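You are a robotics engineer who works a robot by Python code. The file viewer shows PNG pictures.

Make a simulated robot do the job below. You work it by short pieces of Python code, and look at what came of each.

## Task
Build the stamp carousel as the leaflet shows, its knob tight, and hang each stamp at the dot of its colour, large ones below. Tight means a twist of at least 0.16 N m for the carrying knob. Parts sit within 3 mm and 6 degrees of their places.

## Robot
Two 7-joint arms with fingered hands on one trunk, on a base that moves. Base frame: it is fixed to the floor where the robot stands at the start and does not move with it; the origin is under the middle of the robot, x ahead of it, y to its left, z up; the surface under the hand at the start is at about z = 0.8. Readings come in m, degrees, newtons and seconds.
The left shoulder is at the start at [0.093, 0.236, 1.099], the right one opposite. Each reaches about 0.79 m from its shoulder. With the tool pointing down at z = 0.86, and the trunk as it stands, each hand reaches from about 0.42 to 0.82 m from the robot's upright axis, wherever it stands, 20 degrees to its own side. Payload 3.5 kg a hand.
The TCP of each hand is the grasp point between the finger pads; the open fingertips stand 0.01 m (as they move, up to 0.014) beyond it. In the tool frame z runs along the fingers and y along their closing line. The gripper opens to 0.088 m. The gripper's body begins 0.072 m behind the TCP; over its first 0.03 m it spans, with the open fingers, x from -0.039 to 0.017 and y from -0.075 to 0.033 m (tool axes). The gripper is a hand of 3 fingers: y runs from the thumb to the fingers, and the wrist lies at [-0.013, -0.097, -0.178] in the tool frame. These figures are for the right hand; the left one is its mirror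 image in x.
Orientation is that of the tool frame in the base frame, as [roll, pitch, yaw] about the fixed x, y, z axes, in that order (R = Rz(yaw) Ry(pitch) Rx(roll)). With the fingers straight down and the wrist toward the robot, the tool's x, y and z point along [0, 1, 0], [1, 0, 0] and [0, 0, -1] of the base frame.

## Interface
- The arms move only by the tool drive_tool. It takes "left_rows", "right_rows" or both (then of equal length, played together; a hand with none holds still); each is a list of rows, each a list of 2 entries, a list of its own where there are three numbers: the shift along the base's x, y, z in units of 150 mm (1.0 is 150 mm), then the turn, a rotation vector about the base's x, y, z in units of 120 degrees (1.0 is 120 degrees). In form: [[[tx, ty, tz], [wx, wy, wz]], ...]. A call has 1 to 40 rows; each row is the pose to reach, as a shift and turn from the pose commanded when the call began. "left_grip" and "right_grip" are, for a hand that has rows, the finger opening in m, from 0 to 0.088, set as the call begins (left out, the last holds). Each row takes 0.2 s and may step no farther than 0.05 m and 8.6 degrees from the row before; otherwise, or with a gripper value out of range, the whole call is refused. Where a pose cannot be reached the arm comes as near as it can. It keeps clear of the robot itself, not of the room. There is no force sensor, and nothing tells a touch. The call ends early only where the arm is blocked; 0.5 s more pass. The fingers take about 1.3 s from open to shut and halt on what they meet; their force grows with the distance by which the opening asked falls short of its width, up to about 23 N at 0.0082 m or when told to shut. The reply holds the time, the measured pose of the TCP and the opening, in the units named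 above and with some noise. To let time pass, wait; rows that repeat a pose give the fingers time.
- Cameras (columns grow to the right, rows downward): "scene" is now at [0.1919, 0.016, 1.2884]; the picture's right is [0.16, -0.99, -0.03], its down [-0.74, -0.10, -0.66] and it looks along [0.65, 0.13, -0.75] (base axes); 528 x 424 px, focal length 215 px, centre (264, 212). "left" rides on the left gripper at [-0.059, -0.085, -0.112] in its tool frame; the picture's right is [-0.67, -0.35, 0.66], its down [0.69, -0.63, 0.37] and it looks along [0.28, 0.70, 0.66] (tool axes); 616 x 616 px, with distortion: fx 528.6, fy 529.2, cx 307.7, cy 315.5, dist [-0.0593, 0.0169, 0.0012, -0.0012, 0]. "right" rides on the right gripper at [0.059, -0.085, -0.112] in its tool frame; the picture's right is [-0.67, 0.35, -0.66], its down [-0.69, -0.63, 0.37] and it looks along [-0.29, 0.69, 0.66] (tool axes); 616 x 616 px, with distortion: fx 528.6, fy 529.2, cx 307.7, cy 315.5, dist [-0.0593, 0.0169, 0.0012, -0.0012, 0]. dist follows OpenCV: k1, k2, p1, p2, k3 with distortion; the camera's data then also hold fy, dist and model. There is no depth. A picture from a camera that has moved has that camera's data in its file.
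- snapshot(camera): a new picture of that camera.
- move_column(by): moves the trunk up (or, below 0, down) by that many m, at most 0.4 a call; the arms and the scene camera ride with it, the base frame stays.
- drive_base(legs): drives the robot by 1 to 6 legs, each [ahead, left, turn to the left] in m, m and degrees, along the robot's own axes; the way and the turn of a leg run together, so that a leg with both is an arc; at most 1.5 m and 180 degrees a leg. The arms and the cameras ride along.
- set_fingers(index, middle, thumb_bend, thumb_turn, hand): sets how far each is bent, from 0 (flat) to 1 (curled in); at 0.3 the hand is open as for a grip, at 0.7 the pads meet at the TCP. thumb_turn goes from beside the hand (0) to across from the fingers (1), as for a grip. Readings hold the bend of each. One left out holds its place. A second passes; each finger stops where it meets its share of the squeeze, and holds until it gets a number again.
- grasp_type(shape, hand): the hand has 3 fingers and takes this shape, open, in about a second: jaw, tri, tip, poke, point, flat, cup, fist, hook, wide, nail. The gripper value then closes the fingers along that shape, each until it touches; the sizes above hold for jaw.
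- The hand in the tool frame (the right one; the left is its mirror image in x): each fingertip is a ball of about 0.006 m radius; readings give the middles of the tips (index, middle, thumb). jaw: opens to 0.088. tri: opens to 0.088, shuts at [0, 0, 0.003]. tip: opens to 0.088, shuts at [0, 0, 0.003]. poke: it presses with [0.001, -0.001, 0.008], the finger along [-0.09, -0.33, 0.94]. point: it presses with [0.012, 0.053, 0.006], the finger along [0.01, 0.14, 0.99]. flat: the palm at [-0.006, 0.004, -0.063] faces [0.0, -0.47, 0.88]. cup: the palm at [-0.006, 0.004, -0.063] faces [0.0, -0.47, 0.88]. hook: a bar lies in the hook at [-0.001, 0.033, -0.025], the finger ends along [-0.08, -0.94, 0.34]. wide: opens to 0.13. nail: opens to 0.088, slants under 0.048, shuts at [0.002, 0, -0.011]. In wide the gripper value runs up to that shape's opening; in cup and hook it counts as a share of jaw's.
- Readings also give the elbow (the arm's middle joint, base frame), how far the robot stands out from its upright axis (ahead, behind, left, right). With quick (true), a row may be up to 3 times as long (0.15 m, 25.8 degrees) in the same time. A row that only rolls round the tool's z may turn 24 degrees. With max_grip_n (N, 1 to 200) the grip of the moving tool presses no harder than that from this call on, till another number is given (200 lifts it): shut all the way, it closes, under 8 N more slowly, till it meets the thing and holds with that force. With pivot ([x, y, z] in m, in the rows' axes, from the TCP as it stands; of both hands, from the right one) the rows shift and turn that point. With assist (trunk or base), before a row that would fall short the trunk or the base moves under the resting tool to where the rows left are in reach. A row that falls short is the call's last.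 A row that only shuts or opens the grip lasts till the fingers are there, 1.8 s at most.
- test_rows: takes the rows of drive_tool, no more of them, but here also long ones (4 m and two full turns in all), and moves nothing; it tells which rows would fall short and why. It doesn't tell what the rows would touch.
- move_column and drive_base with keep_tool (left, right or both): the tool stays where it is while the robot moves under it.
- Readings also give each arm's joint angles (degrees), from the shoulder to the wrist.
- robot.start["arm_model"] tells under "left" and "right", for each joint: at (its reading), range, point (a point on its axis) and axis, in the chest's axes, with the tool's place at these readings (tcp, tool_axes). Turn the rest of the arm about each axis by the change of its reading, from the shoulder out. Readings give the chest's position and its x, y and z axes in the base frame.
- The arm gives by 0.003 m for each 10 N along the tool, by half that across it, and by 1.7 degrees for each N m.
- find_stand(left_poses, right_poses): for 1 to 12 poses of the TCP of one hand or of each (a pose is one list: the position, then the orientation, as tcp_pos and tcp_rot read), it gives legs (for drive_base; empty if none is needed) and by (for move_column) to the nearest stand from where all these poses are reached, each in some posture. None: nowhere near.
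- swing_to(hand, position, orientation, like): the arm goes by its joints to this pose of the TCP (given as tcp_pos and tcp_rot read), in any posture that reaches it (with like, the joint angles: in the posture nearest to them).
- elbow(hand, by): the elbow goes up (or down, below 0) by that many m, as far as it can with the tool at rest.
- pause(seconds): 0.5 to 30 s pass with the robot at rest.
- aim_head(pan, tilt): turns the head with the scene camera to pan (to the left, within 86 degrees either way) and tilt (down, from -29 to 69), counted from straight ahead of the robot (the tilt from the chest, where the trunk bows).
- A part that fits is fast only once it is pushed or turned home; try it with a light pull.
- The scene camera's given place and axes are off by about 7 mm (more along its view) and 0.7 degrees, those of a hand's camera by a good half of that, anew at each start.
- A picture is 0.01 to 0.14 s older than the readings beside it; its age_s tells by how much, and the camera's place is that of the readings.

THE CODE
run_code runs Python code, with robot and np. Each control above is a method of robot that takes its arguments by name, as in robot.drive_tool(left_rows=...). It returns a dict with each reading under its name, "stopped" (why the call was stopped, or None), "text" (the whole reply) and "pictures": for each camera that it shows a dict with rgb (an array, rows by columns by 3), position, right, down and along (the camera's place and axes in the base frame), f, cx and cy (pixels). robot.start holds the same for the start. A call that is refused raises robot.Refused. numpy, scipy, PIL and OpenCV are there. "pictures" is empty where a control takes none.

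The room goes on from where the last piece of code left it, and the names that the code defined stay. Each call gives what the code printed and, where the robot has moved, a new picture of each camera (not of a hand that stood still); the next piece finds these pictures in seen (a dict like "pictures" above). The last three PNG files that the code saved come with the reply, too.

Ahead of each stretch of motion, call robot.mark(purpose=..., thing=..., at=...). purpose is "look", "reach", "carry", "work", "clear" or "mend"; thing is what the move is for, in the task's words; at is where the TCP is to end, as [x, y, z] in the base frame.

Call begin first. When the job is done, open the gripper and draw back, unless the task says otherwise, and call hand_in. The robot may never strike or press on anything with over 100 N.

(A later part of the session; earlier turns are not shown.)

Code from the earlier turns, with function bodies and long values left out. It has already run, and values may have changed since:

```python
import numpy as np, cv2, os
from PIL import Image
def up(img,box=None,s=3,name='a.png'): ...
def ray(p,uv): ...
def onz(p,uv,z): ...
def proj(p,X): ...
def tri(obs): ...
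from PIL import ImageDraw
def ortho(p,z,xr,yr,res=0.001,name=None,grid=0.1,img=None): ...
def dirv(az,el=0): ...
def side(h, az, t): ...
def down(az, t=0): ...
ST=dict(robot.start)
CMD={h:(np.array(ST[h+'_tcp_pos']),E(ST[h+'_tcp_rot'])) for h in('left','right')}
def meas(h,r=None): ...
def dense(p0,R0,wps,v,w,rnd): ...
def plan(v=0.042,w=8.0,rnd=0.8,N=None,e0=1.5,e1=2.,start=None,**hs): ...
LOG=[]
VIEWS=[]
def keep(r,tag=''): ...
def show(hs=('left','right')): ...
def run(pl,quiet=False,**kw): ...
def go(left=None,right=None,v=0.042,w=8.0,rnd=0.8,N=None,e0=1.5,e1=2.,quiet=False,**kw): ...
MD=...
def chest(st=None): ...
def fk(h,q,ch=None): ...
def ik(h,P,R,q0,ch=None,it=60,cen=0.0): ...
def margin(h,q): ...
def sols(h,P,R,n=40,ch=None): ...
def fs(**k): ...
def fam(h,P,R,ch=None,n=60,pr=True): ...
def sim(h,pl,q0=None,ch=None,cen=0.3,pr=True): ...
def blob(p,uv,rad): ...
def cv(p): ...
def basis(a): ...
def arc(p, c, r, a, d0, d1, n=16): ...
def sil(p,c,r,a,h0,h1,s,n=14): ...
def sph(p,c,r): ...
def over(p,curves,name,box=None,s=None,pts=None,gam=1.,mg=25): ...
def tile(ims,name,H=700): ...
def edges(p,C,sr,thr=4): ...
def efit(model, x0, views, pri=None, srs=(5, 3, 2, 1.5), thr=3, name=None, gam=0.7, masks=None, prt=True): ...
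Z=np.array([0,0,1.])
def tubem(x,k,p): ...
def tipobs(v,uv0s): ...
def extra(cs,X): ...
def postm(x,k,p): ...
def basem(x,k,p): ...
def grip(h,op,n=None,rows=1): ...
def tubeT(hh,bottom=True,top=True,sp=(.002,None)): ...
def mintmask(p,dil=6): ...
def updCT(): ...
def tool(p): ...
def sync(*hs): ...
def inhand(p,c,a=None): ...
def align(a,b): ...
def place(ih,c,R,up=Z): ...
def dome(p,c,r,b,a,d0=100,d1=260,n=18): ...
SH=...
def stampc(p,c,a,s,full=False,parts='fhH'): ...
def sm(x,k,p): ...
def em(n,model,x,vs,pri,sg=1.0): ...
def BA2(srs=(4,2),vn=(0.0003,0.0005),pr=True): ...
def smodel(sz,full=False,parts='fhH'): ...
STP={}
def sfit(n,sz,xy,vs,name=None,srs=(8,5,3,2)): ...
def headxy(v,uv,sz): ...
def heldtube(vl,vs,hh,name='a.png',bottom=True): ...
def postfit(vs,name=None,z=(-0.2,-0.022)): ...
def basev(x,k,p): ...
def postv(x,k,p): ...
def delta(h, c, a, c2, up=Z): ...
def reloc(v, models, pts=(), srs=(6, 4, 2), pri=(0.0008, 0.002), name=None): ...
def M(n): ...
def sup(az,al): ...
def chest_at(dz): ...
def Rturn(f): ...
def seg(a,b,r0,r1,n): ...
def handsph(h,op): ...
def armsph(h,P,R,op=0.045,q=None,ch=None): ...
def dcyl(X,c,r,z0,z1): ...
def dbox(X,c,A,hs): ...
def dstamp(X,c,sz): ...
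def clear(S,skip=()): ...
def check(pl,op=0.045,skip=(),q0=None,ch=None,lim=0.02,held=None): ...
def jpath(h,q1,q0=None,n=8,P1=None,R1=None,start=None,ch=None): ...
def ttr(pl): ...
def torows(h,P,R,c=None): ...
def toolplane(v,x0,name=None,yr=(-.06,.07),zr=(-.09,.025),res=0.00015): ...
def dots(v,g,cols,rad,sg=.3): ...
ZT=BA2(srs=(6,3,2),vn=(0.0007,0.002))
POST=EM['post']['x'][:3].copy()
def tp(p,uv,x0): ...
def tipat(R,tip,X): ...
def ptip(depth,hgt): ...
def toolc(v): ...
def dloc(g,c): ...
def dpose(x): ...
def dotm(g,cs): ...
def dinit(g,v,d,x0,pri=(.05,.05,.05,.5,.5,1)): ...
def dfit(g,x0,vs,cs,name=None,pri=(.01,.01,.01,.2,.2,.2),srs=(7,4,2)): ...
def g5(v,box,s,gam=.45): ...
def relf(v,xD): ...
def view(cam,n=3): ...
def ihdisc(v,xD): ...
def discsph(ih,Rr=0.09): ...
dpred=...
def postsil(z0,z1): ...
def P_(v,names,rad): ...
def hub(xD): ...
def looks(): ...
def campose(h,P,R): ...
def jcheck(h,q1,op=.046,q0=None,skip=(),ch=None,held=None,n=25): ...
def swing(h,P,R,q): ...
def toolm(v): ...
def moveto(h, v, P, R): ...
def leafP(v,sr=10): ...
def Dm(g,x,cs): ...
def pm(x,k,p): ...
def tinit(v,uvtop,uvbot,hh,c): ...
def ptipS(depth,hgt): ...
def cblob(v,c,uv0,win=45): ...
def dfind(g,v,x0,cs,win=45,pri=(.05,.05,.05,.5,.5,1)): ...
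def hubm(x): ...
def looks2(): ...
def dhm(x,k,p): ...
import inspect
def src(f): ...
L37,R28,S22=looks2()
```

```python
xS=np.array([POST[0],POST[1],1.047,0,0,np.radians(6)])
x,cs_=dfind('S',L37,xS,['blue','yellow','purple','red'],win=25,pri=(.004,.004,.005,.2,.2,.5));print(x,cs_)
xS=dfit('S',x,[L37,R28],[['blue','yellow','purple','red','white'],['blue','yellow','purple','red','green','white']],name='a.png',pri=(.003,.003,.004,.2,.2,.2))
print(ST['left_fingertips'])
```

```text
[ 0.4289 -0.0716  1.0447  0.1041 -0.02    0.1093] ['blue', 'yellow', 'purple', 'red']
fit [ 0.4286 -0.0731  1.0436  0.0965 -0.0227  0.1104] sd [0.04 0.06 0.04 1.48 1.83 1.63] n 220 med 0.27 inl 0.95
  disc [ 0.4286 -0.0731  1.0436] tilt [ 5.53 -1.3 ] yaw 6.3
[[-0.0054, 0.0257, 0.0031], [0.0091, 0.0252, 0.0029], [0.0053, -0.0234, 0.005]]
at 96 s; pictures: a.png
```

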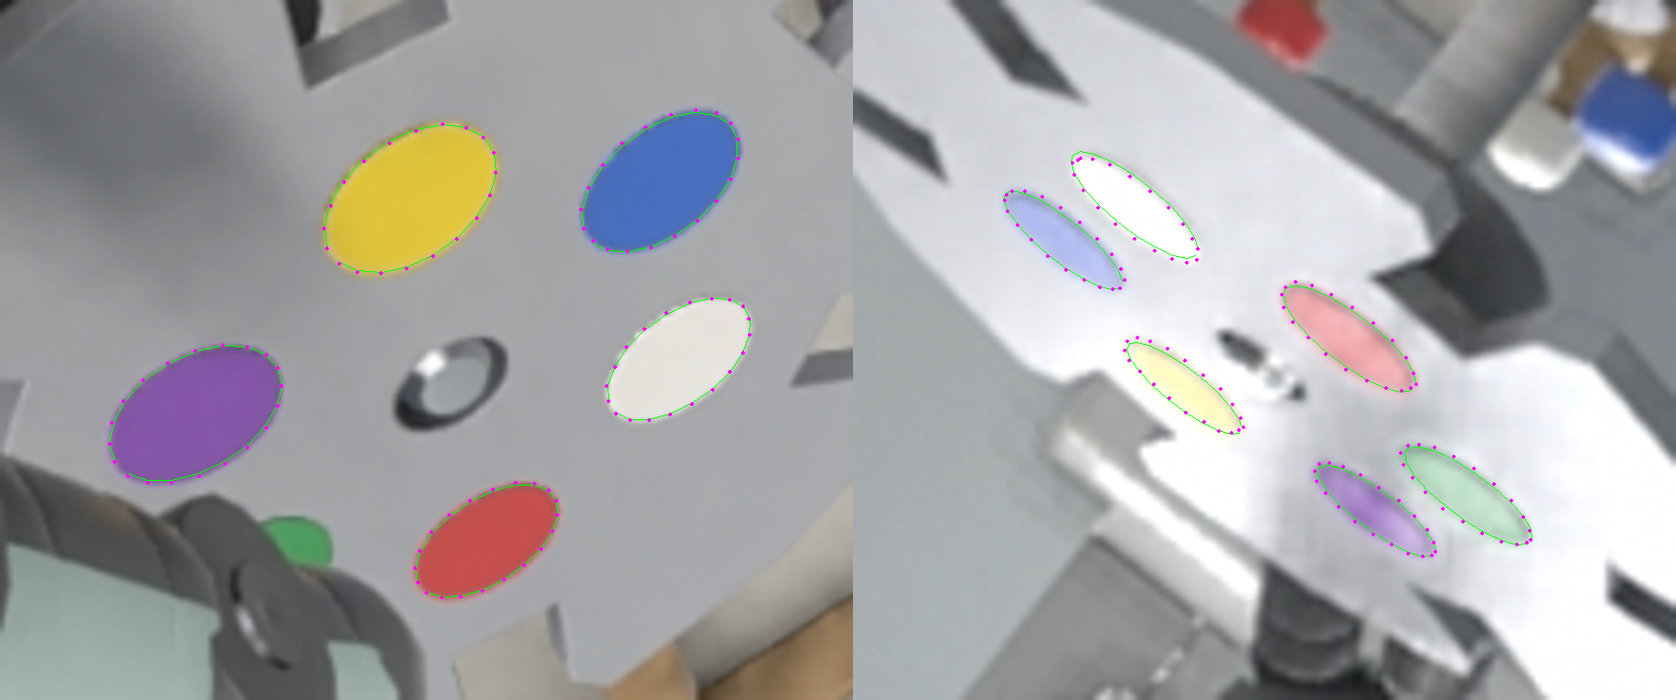

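```python
p,R=CMD['left'];tg=p+[0,0,-0.042]
pl=plan(left=[(tg,R)],v=0.008);ttr(pl);check(pl,op=.034)
robot.mark(purpose='carry',thing='small disc',at=[float(a) for a in tg])
run(pl)
L38,R29,S23=looks2()
x0=xS.copy();x0[2]=1.013;x0[3]=0;x0[:2]=POST[:2]
x,cs_=dfind('S',L38,x0,['blue','yellow','purple','red'],win=35,pri=(.004,.004,.02,.2,.2,.5));print(x,cs_)
xS=dfit('S',x,[L38,R29],[['blue','yellow','purple','red','white'],['blue','yellow','purple','red','green','white']],name='a.png',pri=(.003,.003,.004,.2,.2,.2))
```

```text
8 rows: every row is in reach
left 8 rows ikerr 0.0000 margin [ 41.  74.  19.  21.  28. 159.  19.] end [ 125.   51. -128.  123.  136.    3.  140.] {}
8 rows
left [ 0.4259 -0.0243  1.0231] [-97.5, 6.0, -172.0] open 0.0468 err mm [-0.  -0.7  0.3] deg [ 0.04 -0.08 -0.19] q [127.8, 49.5, -129.5, 123.5, 124.3, 4.6, 152.7] elb [0.3079, 0.3254, 1.3488]
t 98.5 chest [0.0081, -0.0011, 1.1669] [ 0.993  0.    -0.121] base [0.0009, -0.0033, -0.0]
[ 0.4273 -0.0667  1.0152  0.0262  0.0496  0.0503] ['blue', 'yellow', 'purple', 'red']
fit [ 0.4281 -0.0682  1.0144  0.0063  0.0015  0.1196] sd [0.05 0.11 0.08 2.02 2.7  2.36] n 166 med 0.49 inl 0.65
  disc [ 0.4281 -0.0682  1.0144] tilt [0.36 0.09] yaw 6.9
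at 99 s; pictures: scene, left, a.png
```

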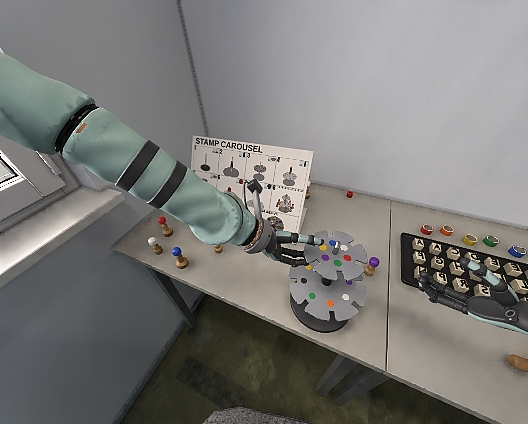

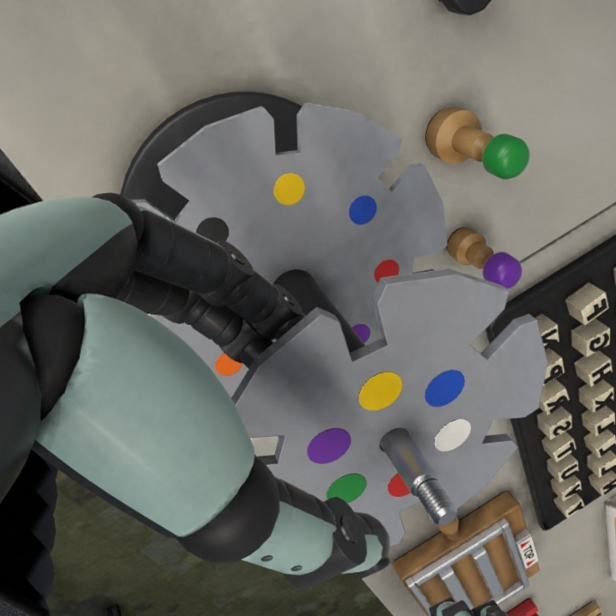

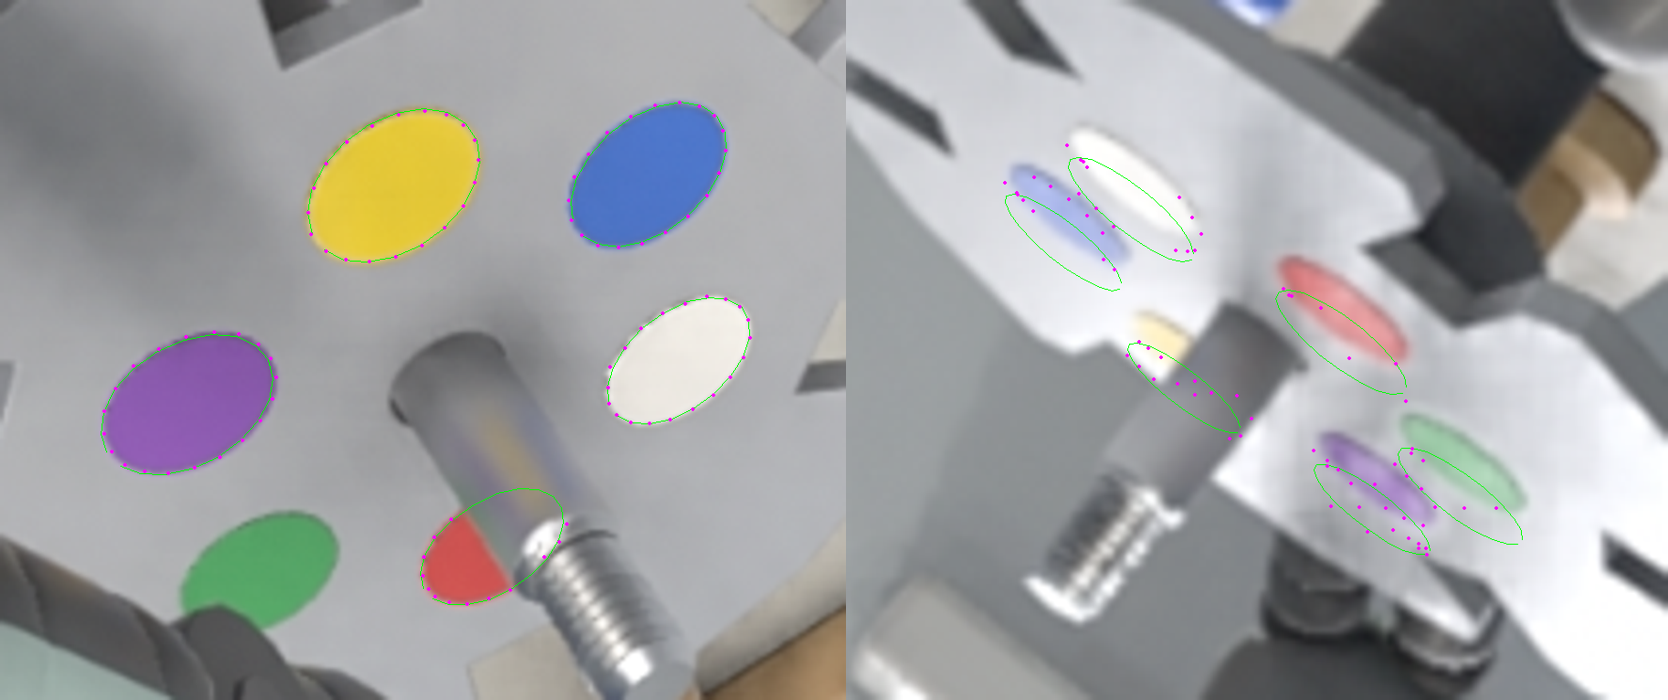

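```python
RS=[v for v in VIEWS if v['cam']=='right']
print([(v['id'],v['position'].round(2).tolist()) for v in RS])
ims=[]
for v in RS:
    p=cv(v);uv=proj(p,[0.95,0.15,0.84])
    if ((np.array([0.95,0.15,0.84])-p['position'])@p['along'])>0 and -100<uv[0]<716 and -100<uv[1]<716:
        im=Image.fromarray(v['rgb']);d=ImageDraw.Draw(im);d.text((5,5),str(v['id']),fill=(255,0,0));ims.append(im);print(v['id'],uv.round())
print(len(ims))
```

```text
[(2, [0.37, -0.03, 1.23]), (5, [0.29, -0.21, 1.2]), (13, [0.29, -0.22, 1.2]), (16, [0.29, -0.22, 1.2]), (18, [0.29, -0.22, 1.2]), (20, [0.29, -0.22, 1.2]), (23, [0.52, -0.37, 1.04]), (25, [0.59, -0.33, 0.96]), (27, [0.61, -0.32, 0.95]), (29, [0.63, -0.32, 0.95]), (31, [0.63, -0.32, 0.95]), (33, [0.62, -0.32, 0.98]), (35, [0.62, -0.32, 0.98]), (37, [0.54, -0.33, 0.98]), (39, [0.54, -0.33, 0.98]), (41, [0.45, -0.3, 1.14]), (44, [0.45, -0.29, 1.13]), (47, [0.45, -0.29, 1.08]), (50, [0.45, -0.29, 1.08]), (53, [0.45, -0.29, 1.08]), (56, [0.45, -0.29, 0.95]), (59, [0.45, -0.29, 0.95]), (63, [0.36, -0.37, 1.1]), (68, [0.37, -0.37, 1.1]), (71, [0.37, -0.37, 1.1]), (74, [0.37, -0.37, 1.1]), (78, [0.37, -0.37, 1.1]), (80, [0.36, -0.37, 1.1]), (87, [0.36, -0.37, 1.1]), (92, [0.36, -0.37, 1.1]), (95, [0.36, -0.37, 1.1]), (98, [0.36, -0.37, 1.1]), (101, [0.36, -0.37, 1.1]), (104, [0.36, -0.37, 1.1]), (107, [0.36, -0.37, 1.1])]
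2 [157.  14.]
5 [316.  69.]
13 [315.  69.]
16 [315.  69.]
18 [315.  70.]
20 [314.  69.]
23 [103. 664.]
25 [134. 689.]
27 [142. 695.]
29 [154. 695.]
31 [155. 697.]
33 [208. 585.]
35 [207. 591.]
37 [301. 427.]
39 [301. 427.]
63 [ 11. 110.]
68 [ 11. 110.]
71 [ 11. 112.]
74 [ 11. 112.]
78 [ 11. 112.]
80 [ 11. 111.]
87 [ 11. 113.]
92 [ 12. 112.]
95 [ 11. 112.]
98 [ 10. 113.]
101 [ 11. 113.]
104 [ 11. 113.]
107 [ 11. 113.]
28
at 99 s; pictures: none, as the robot has not moved
```

```python
def crop(v,box,s=4,gam=.8):
    v=VIEWS[v] if isinstance(v,int) else v
    im=Image.fromarray((255*(v['rgb']/255.)**gam).astype(np.uint8)).crop(box);im=im.resize((int(im.width*s),int(im.height*s)),Image.BICUBIC);d=ImageDraw.Draw(im)
    for x in range((box[0]//20+1)*20,box[2],20): d.text(((x-box[0])*s,2),str(x),fill=(255,255,0));d.line([(x-box[0]+.5)*s,12,(x-box[0]+.5)*s,18],fill=(255,255,0))
    for y in range((box[1]//20+1)*20,box[3],20): d.text((2,(y-box[1])*s-5),str(y),fill=(255,255,0));d.line([22,(y-box[1]+.5)*s,28,(y-box[1]+.5)*s],fill=(255,255,0))
    return im
crop(37,(150,330,430,616),3.4).save('a.png');crop(35,(60,440,330,616),4).save('b.png');crop(63,(0,0,160,200),5).save('c.png')
```

```text
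at 99 s; pictures: a.png, b.png, c.png
```

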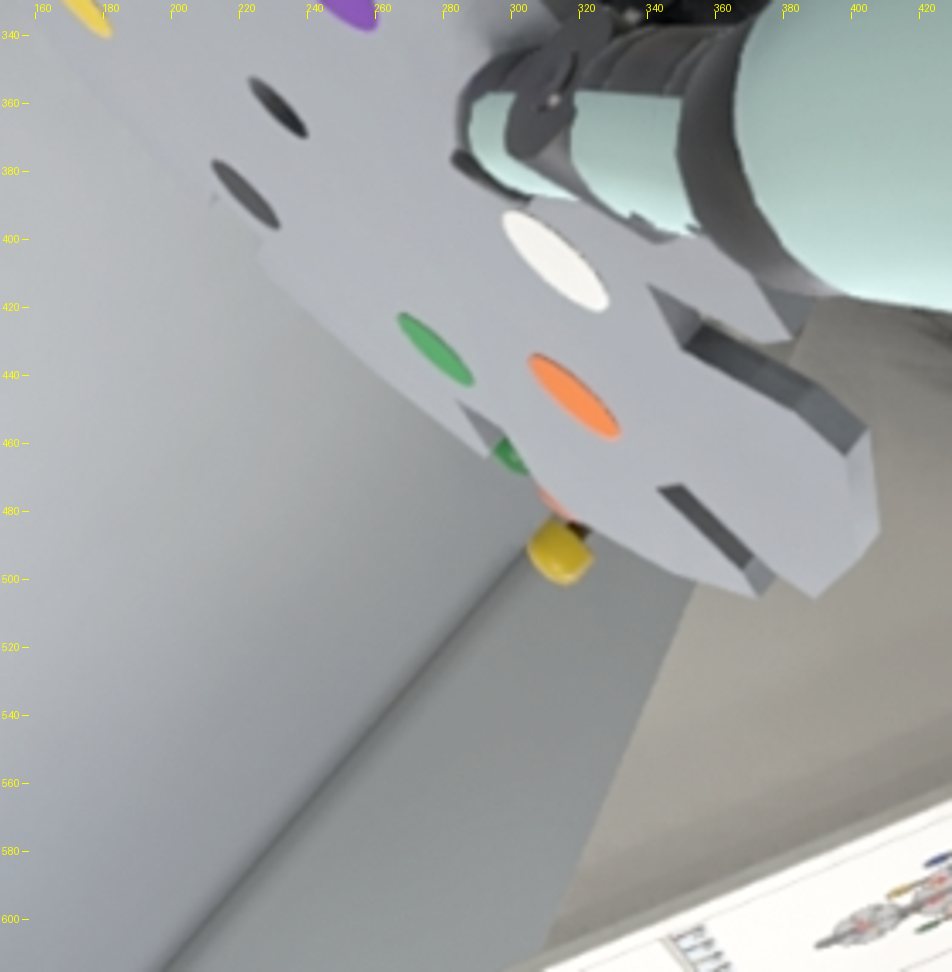

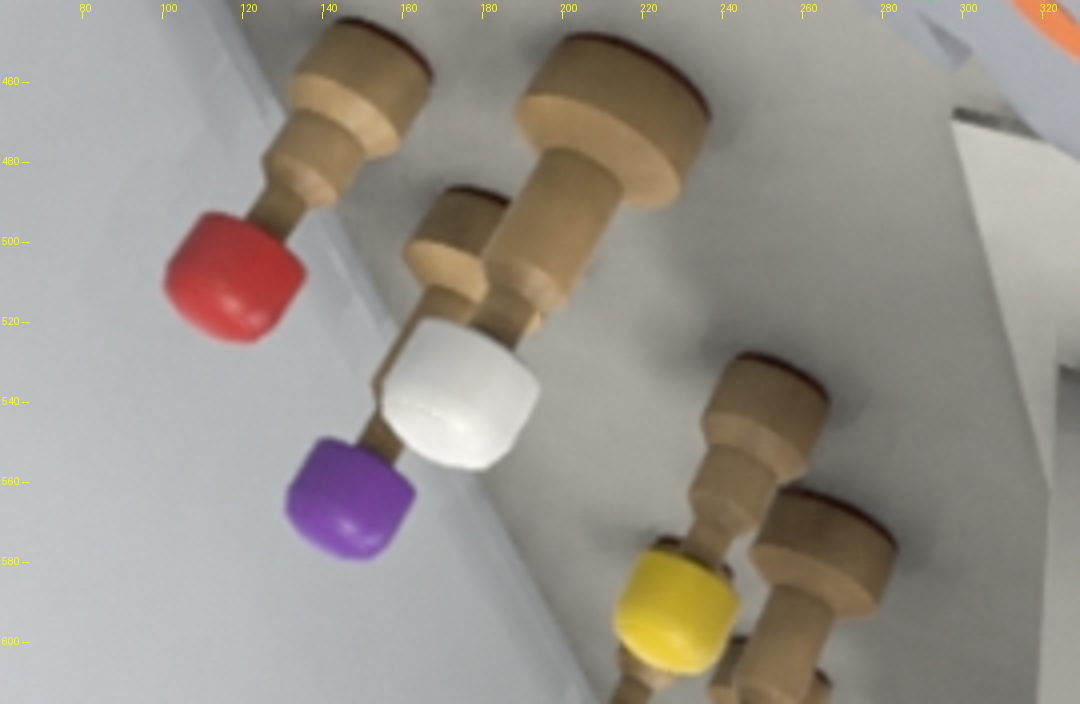

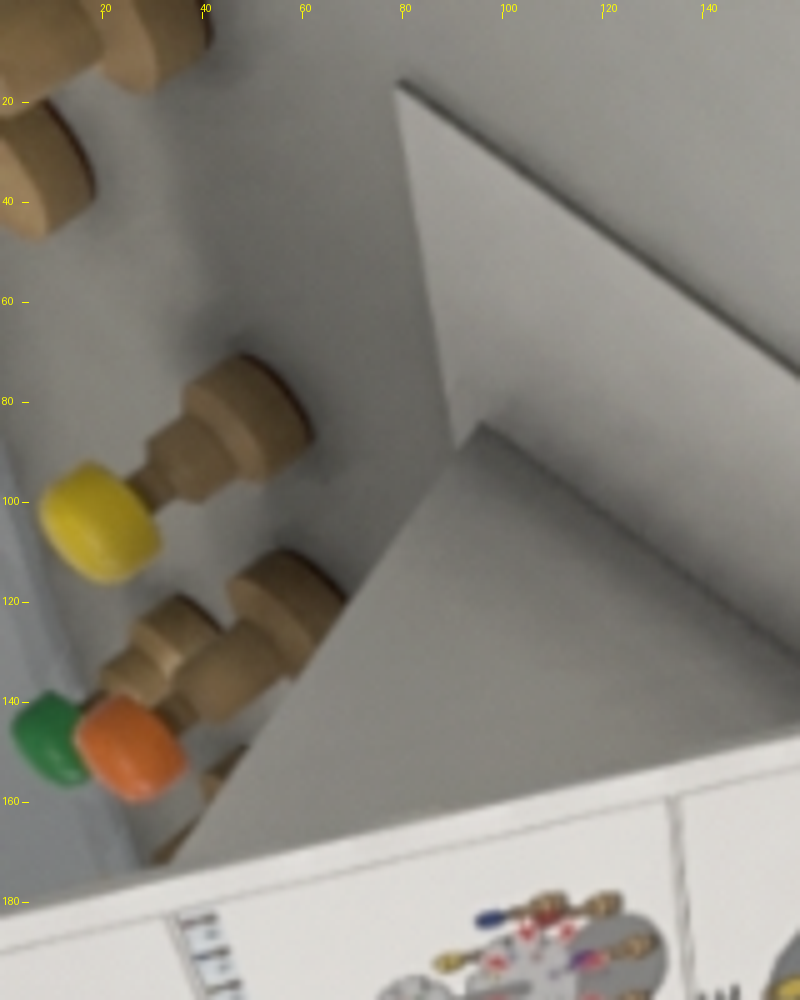

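```python
print('Sy',headxy(35,(229,592),'S'),headxy(63,(19.5,104),'S'))
print('Lo',headxy(63,(25.5,149),'L'), 'foot35', onz(cv(35),(265,575),ZT+.007))
print('Sg',headxy(63,(11,147),'S'), 'foot63',onz(cv(63),(35,127),ZT+.007))
print('Ly',headxy(37,(314,492),'L'), 'foot35',onz(cv(35),(252,612),ZT+.007), 'Sg37',headxy(37,(302,462),'S'),'Lo37',headxy(37,(315,475),'L'))
print(tri([(cv(35),(229,592)),(cv(63),(19.5,104))]))
ims=[]
for v in (35,37,63):
    p=cv(v);cs=[]
    for xy,sz in ((headxy(63,(19.5,104),'S'),'S'),(headxy(63,(25.5,149),'L'),'L'),(headxy(63,(11,147),'S'),'S'),(headxy(37,(314,492),'L'),'L')):
        cs+=stampc(p,[*xy,ZT],Z,SH[sz])
    ims.append(over(p,cs,None,gam=.7))
tile(ims,'a.png')
```

```text
Sy [0.8857 0.0901] [0.8884 0.0961]
Lo [0.9039 0.1707] foot35 [0.9023 0.162  0.8064]
Sg [0.9727 0.2208] foot63 [0.9766 0.2217 0.8064]
Ly [0.9757 0.2936] foot35 [0.9726 0.2857 0.8064] Sg37 [0.9823 0.2374] Lo37 [0.9251 0.1996]
(array([0.8922, 0.0997, 0.8519]), [array([-0.5,  0.6]), array([ 0.5, -0.2])])
at 99 s; pictures: a.png
```

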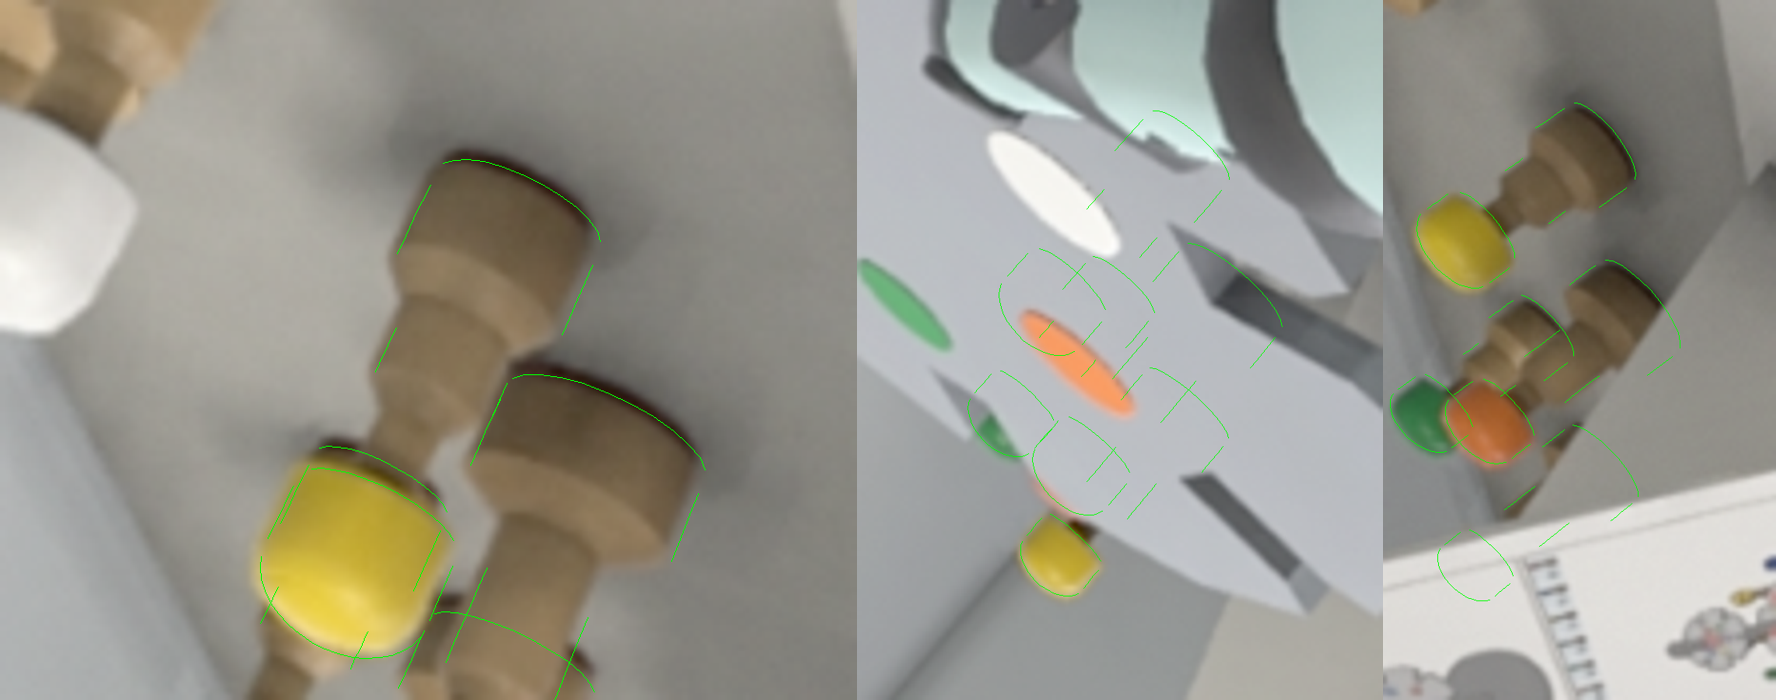

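```python
STP['Syellow']=np.array([.887,.092,ZT]);STP['Lorange']=np.array([.902,.166,ZT]);STP['Sgreen']=np.array([.973,.218,ZT]);STP['Lyellow']=np.array([.972,.288,ZT])
print(ST['text'])
print({k:v for k,v in ST.items() if k not in('text',)})
print(robot.start['text'][:3000])
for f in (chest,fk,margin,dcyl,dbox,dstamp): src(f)
print(MD['right'])
```

```text
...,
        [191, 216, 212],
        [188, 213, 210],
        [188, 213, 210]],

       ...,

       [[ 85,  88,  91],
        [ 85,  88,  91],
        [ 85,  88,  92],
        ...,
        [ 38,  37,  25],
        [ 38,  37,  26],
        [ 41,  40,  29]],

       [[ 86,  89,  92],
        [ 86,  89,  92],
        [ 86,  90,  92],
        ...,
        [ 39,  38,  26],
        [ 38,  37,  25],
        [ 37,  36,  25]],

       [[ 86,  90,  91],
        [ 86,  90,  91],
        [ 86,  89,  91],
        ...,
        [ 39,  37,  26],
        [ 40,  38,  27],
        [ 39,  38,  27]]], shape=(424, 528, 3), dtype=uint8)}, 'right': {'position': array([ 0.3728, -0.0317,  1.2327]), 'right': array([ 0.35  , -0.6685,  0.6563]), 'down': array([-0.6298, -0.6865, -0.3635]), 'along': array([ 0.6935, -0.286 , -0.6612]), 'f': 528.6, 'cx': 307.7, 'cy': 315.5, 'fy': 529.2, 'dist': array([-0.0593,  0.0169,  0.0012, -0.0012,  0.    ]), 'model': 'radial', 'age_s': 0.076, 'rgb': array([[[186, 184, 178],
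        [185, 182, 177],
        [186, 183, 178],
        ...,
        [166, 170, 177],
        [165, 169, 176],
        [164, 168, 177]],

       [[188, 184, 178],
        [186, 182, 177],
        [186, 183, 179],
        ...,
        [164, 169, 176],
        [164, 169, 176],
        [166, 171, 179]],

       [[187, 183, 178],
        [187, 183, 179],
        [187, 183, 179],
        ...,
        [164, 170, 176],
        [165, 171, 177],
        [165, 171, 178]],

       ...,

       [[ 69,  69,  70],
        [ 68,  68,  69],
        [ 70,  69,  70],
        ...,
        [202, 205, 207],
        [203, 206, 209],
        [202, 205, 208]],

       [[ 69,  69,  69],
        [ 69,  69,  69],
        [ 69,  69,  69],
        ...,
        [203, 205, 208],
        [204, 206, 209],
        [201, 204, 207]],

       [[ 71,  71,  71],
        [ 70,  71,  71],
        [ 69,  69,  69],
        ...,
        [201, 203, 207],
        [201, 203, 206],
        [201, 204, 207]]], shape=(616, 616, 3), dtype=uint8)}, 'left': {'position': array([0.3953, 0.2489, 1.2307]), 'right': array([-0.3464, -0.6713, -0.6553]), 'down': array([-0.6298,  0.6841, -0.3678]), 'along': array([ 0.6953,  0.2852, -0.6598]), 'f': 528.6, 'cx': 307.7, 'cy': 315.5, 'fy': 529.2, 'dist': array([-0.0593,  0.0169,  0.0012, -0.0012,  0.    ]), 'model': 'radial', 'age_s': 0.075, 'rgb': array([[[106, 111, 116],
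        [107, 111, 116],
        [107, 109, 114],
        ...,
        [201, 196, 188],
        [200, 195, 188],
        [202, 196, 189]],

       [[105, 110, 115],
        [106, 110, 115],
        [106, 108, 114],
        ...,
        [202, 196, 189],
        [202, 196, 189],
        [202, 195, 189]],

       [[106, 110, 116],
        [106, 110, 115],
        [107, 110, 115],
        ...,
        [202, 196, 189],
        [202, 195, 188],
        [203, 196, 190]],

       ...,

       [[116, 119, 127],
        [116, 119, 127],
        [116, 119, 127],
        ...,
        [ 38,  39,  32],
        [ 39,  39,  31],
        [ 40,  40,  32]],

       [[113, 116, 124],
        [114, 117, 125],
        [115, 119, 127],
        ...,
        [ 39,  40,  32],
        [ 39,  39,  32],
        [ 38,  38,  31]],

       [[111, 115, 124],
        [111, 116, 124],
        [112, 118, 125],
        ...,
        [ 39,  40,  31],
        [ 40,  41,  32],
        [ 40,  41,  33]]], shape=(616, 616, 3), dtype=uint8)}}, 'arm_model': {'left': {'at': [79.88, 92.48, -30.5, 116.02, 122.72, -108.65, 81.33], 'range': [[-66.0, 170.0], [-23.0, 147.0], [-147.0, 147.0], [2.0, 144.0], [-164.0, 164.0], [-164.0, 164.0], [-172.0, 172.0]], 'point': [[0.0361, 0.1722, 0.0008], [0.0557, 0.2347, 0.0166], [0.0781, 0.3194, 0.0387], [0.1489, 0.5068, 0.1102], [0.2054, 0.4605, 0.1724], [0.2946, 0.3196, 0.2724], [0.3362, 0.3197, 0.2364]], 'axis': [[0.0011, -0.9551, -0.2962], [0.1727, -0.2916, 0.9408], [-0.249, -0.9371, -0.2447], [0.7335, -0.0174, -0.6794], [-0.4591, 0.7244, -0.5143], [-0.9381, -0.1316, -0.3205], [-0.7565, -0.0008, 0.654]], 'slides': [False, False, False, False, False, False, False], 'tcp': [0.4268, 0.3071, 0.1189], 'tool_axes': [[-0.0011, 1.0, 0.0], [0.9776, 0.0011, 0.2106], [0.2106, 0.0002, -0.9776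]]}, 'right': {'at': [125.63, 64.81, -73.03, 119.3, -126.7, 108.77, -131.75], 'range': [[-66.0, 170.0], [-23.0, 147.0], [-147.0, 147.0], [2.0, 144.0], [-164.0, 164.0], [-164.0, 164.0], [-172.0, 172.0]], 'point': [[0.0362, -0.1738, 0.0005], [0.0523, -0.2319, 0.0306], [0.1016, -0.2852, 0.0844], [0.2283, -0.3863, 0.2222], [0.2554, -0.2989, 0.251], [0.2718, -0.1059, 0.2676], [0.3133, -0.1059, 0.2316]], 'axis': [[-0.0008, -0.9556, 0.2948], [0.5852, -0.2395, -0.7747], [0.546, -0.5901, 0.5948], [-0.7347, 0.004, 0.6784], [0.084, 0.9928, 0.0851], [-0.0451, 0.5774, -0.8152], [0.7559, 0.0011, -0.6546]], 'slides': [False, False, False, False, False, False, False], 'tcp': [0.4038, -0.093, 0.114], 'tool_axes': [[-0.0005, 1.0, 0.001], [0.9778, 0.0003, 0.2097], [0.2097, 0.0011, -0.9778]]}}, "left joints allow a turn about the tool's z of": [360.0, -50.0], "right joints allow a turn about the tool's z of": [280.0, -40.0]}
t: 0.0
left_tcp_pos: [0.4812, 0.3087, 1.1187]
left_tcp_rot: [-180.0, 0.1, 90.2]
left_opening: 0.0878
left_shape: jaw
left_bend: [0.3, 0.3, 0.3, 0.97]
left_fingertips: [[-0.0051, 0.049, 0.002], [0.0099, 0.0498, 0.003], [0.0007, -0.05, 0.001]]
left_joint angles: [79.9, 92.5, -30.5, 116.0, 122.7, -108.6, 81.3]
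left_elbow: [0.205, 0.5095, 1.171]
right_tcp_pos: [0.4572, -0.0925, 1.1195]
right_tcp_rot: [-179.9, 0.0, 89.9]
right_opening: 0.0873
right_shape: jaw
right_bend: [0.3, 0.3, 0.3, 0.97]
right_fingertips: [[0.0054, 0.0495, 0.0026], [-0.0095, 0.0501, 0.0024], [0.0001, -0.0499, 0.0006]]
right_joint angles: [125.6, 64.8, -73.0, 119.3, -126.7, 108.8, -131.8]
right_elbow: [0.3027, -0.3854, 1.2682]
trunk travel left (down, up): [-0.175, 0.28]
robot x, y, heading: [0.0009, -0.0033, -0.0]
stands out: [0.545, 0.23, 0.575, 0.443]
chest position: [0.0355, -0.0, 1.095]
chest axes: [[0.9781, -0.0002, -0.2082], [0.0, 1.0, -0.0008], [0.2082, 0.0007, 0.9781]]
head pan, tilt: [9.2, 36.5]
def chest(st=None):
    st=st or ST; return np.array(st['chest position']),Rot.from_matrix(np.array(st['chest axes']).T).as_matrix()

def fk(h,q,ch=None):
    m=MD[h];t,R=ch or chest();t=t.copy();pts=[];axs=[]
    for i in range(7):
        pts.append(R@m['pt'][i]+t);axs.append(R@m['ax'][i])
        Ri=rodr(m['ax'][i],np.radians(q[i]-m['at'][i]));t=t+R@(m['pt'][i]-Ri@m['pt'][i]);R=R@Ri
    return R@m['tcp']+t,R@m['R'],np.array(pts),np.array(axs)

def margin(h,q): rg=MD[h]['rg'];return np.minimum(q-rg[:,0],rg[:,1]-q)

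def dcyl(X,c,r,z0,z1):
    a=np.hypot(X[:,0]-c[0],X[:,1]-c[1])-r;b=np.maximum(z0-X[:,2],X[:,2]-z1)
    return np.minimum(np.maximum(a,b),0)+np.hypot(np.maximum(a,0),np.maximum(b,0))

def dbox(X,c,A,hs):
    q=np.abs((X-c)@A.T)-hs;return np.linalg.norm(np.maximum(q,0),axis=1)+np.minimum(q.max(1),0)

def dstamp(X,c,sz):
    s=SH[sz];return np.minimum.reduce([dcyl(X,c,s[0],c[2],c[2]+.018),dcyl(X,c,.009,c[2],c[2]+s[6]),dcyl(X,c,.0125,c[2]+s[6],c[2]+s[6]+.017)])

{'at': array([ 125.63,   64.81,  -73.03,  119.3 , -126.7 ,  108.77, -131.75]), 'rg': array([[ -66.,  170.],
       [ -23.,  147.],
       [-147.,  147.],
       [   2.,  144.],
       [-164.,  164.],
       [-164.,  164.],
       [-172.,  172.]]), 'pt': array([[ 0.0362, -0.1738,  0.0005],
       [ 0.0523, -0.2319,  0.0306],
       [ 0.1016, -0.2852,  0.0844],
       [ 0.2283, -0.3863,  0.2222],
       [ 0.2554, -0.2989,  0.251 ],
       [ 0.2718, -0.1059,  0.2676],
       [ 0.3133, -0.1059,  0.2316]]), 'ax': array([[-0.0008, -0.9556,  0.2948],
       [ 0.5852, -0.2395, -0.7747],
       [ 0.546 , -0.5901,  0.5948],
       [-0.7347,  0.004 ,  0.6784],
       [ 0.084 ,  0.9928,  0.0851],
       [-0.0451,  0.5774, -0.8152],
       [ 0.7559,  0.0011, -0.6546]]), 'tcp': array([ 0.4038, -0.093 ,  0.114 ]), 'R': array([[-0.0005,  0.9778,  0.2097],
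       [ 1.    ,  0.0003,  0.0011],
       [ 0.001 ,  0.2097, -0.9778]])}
at 99 s; pictures: none, as the robot has not moved
```

```python
print({k:v for k,v in ST.items() if k not in('text','arm_model')})
print(sorted(set(tuple(l['stands out']) for l in LOG if 'stands out' in l),key=lambda a:a[1])[:5], sorted(set(tuple(l['stands out']) for l in LOG if 'stands out' in l),key=lambda a:a[0])[:5])
up(VIEWS[0]['rgb'],None,3,'a.png');up((255*(S23['rgb']/255.)**.55).astype(np.uint8),None,3,'b.png')
```

```text
{'stopped': None, 't': 98.5, 'left_tcp_pos': [0.4259, -0.0243, 1.0231], 'left_tcp_rot': [-97.5, 6.0, -172.0], 'left_opening': 0.0468, 'left_shape': 'fingers', 'left_bend': [0.53, 0.53, 0.43, 1.0], 'left_fingertips': [[-0.0056, 0.0237, 0.0041], [0.0091, 0.0252, 0.0029], [0.0054, -0.0352, 0.0015]], 'left_joint angles': [127.8, 49.5, -129.5, 123.5, 124.3, 4.6, 152.7], 'left_elbow': [0.3079, 0.3254, 1.3488], 'right_tcp_pos': [0.3812, -0.2249, 1.0584], 'right_tcp_rot': [-69.7, 0.1, -29.9], 'right_opening': 0.0584, 'right_shape': 'jaw', 'right_bend': [0.43, 0.43, 0.44, 0.99], 'right_fingertips': [[0.005, 0.0359, 0.003], [-0.0094, 0.0363, 0.0026], [-0.0003, -0.0368, 0.0029]], 'right_joint angles': [-17.4, 81.1, 10.0, 133.8, -51.4, 29.7, -72.6], 'right_elbow': [0.0276, -0.5373, 1.1237], 'trunk travel left (down, up)': [-0.245, 0.21], 'robot x, y, heading': [0.0009, -0.0033, -0.0], 'stands out': [0.473, 0.23, 0.392, 0.611], 'chest position': [0.0081, -0.0011, 1.1669], 'chest axes': [[0.9927, 0.0001, -0.121], [0.0, 1.0, 0.001], [0.121, -0.001, 0.9927]], 'head pan, tilt': [9.2, 36.5], 'pictures': {'scene': {'position': array([0.1919, 0.016 , 1.2884]), 'right': array([ 0.1558, -0.9873, -0.0324]), 'down': array([-0.7418, -0.0953, -0.6638]), 'along': array([ 0.6523,  0.1275, -0.7472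]), 'f': 215.2, 'cx': 264.0, 'cy': 212.0, 'age_s': 0.086, 'rgb': array([[[132, 132, 134],
        [132, 131, 134],
        [131, 130, 133],
        ...,
        [190, 215, 211],
        [190, 215, 211],
        [189, 214, 210]],

       [[131, 132, 133],
        [131, 131, 133],
        [131, 131, 133],
        ...,
        [190, 215, 211],
        [189, 213, 210],
        [188, 213, 210]],

       [[131, 132, 132],
        [131, 131, 133],
        [130, 130, 132],
        ...,
        [191, 216, 212],
        [188, 213, 210],
        [188, 213, 210]],

       ...,

       [[ 85,  88,  91],
        [ 85,  88,  91],
        [ 85,  88,  92],
        ...,
        [ 38,  37,  25],
        [ 38,  37,  26],
        [ 41,  40,  29]],

       [[ 86,  89,  92],
        [ 86,  89,  92],
        [ 86,  90,  92],
        ...,
        [ 39,  38,  26],
        [ 38,  37,  25],
        [ 37,  36,  25]],

       [[ 86,  90,  91],
        [ 86,  90,  91],
        [ 86,  89,  91],
        ...,
        [ 39,  37,  26],
        [ 40,  38,  27],
        [ 39,  38,  27]]], shape=(424, 528, 3), dtype=uint8)}, 'right': {'position': array([ 0.3728, -0.0317,  1.2327]), 'right': array([ 0.35  , -0.6685,  0.6563]), 'down': array([-0.6298, -0.6865, -0.3635]), 'along': array([ 0.6935, -0.286 , -0.6612]), 'f': 528.6, 'cx': 307.7, 'cy': 315.5, 'fy': 529.2, 'dist': array([-0.0593,  0.0169,  0.0012, -0.0012,  0.    ]), 'model': 'radial', 'age_s': 0.076, 'rgb': array([[[186, 184, 178],
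        [185, 182, 177],
        [186, 183, 178],
        ...,
        [166, 170, 177],
        [165, 169, 176],
        [164, 168, 177]],

       [[188, 184, 178],
        [186, 182, 177],
        [186, 183, 179],
        ...,
        [164, 169, 176],
        [164, 169, 176],
        [166, 171, 179]],

       [[187, 183, 178],
        [187, 183, 179],
        [187, 183, 179],
        ...,
        [164, 170, 176],
        [165, 171, 177],
        [165, 171, 178]],

       ...,

       [[ 69,  69,  70],
        [ 68,  68,  69],
        [ 70,  69,  70],
        ...,
        [202, 205, 207],
        [203, 206, 209],
        [202, 205, 208]],

       [[ 69,  69,  69],
        [ 69,  69,  69],
        [ 69,  69,  69],
        ...,
        [203, 205, 208],
        [204, 206, 209],
        [201, 204, 207]],

       [[ 71,  71,  71],
        [ 70,  71,  71],
        [ 69,  69,  69],
        ...,
        [201, 203, 207],
        [201, 203, 206],
        [201, 204, 207]]], shape=(616, 616, 3), dtype=uint8)}, 'left': {'position': array([0.3953, 0.2489, 1.2307]), 'right': array([-0.3464, -0.6713, -0.6553]), 'down': array([-0.6298,  0.6841, -0.3678]), 'along': array([ 0.6953,  0.2852, -0.6598]), 'f': 528.6, 'cx': 307.7, 'cy': 315.5, 'fy': 529.2, 'dist': array([-0.0593,  0.0169,  0.0012, -0.0012,  0.    ]), 'model': 'radial', 'age_s': 0.075, 'rgb': array([[[106, 111, 116],
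        [107, 111, 116],
        [107, 109, 114],
        ...,
        [201, 196, 188],
        [200, 195, 188],
        [202, 196, 189]],

       [[105, 110, 115],
        [106, 110, 115],
        [106, 108, 114],
        ...,
        [202, 196, 189],
        [202, 196, 189],
        [202, 195, 189]],

       [[106, 110, 116],
        [106, 110, 115],
        [107, 110, 115],
        ...,
        [202, 196, 189],
        [202, 195, 188],
        [203, 196, 190]],

       ...,

       [[116, 119, 127],
        [116, 119, 127],
        [116, 119, 127],
        ...,
        [ 38,  39,  32],
        [ 39,  39,  31],
        [ 40,  40,  32]],

       [[113, 116, 124],
        [114, 117, 125],
        [115, 119, 127],
        ...,
        [ 39,  40,  32],
        [ 39,  39,  32],
        [ 38,  38,  31]],

       [[111, 115, 124],
        [111, 116, 124],
        [112, 118, 125],
        ...,
        [ 39,  40,  31],
        [ 40,  41,  32],
        [ 40,  41,  33]]], shape=(616, 616, 3), dtype=uint8)}}, "left joints allow a turn about the tool's z of": [360.0, -50.0], "right joints allow a turn about the tool's z of": [280.0, -40.0]}
[(0.545, 0.23, 0.58, 0.446), (0.475, 0.23, 0.375, 0.611), (0.496, 0.23, 0.47, 0.582), (0.478, 0.23, 0.378, 0.611), (0.475, 0.23, 0.393, 0.611)] [(0.455, 0.23, 0.589, 0.61), (0.458, 0.23, 0.589, 0.582), (0.459, 0.23, 0.59, 0.549), (0.459, 0.23, 0.59, 0.582), (0.459, 0.23, 0.59, 0.581)]
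at 99 s; pictures: a.png, b.png
```

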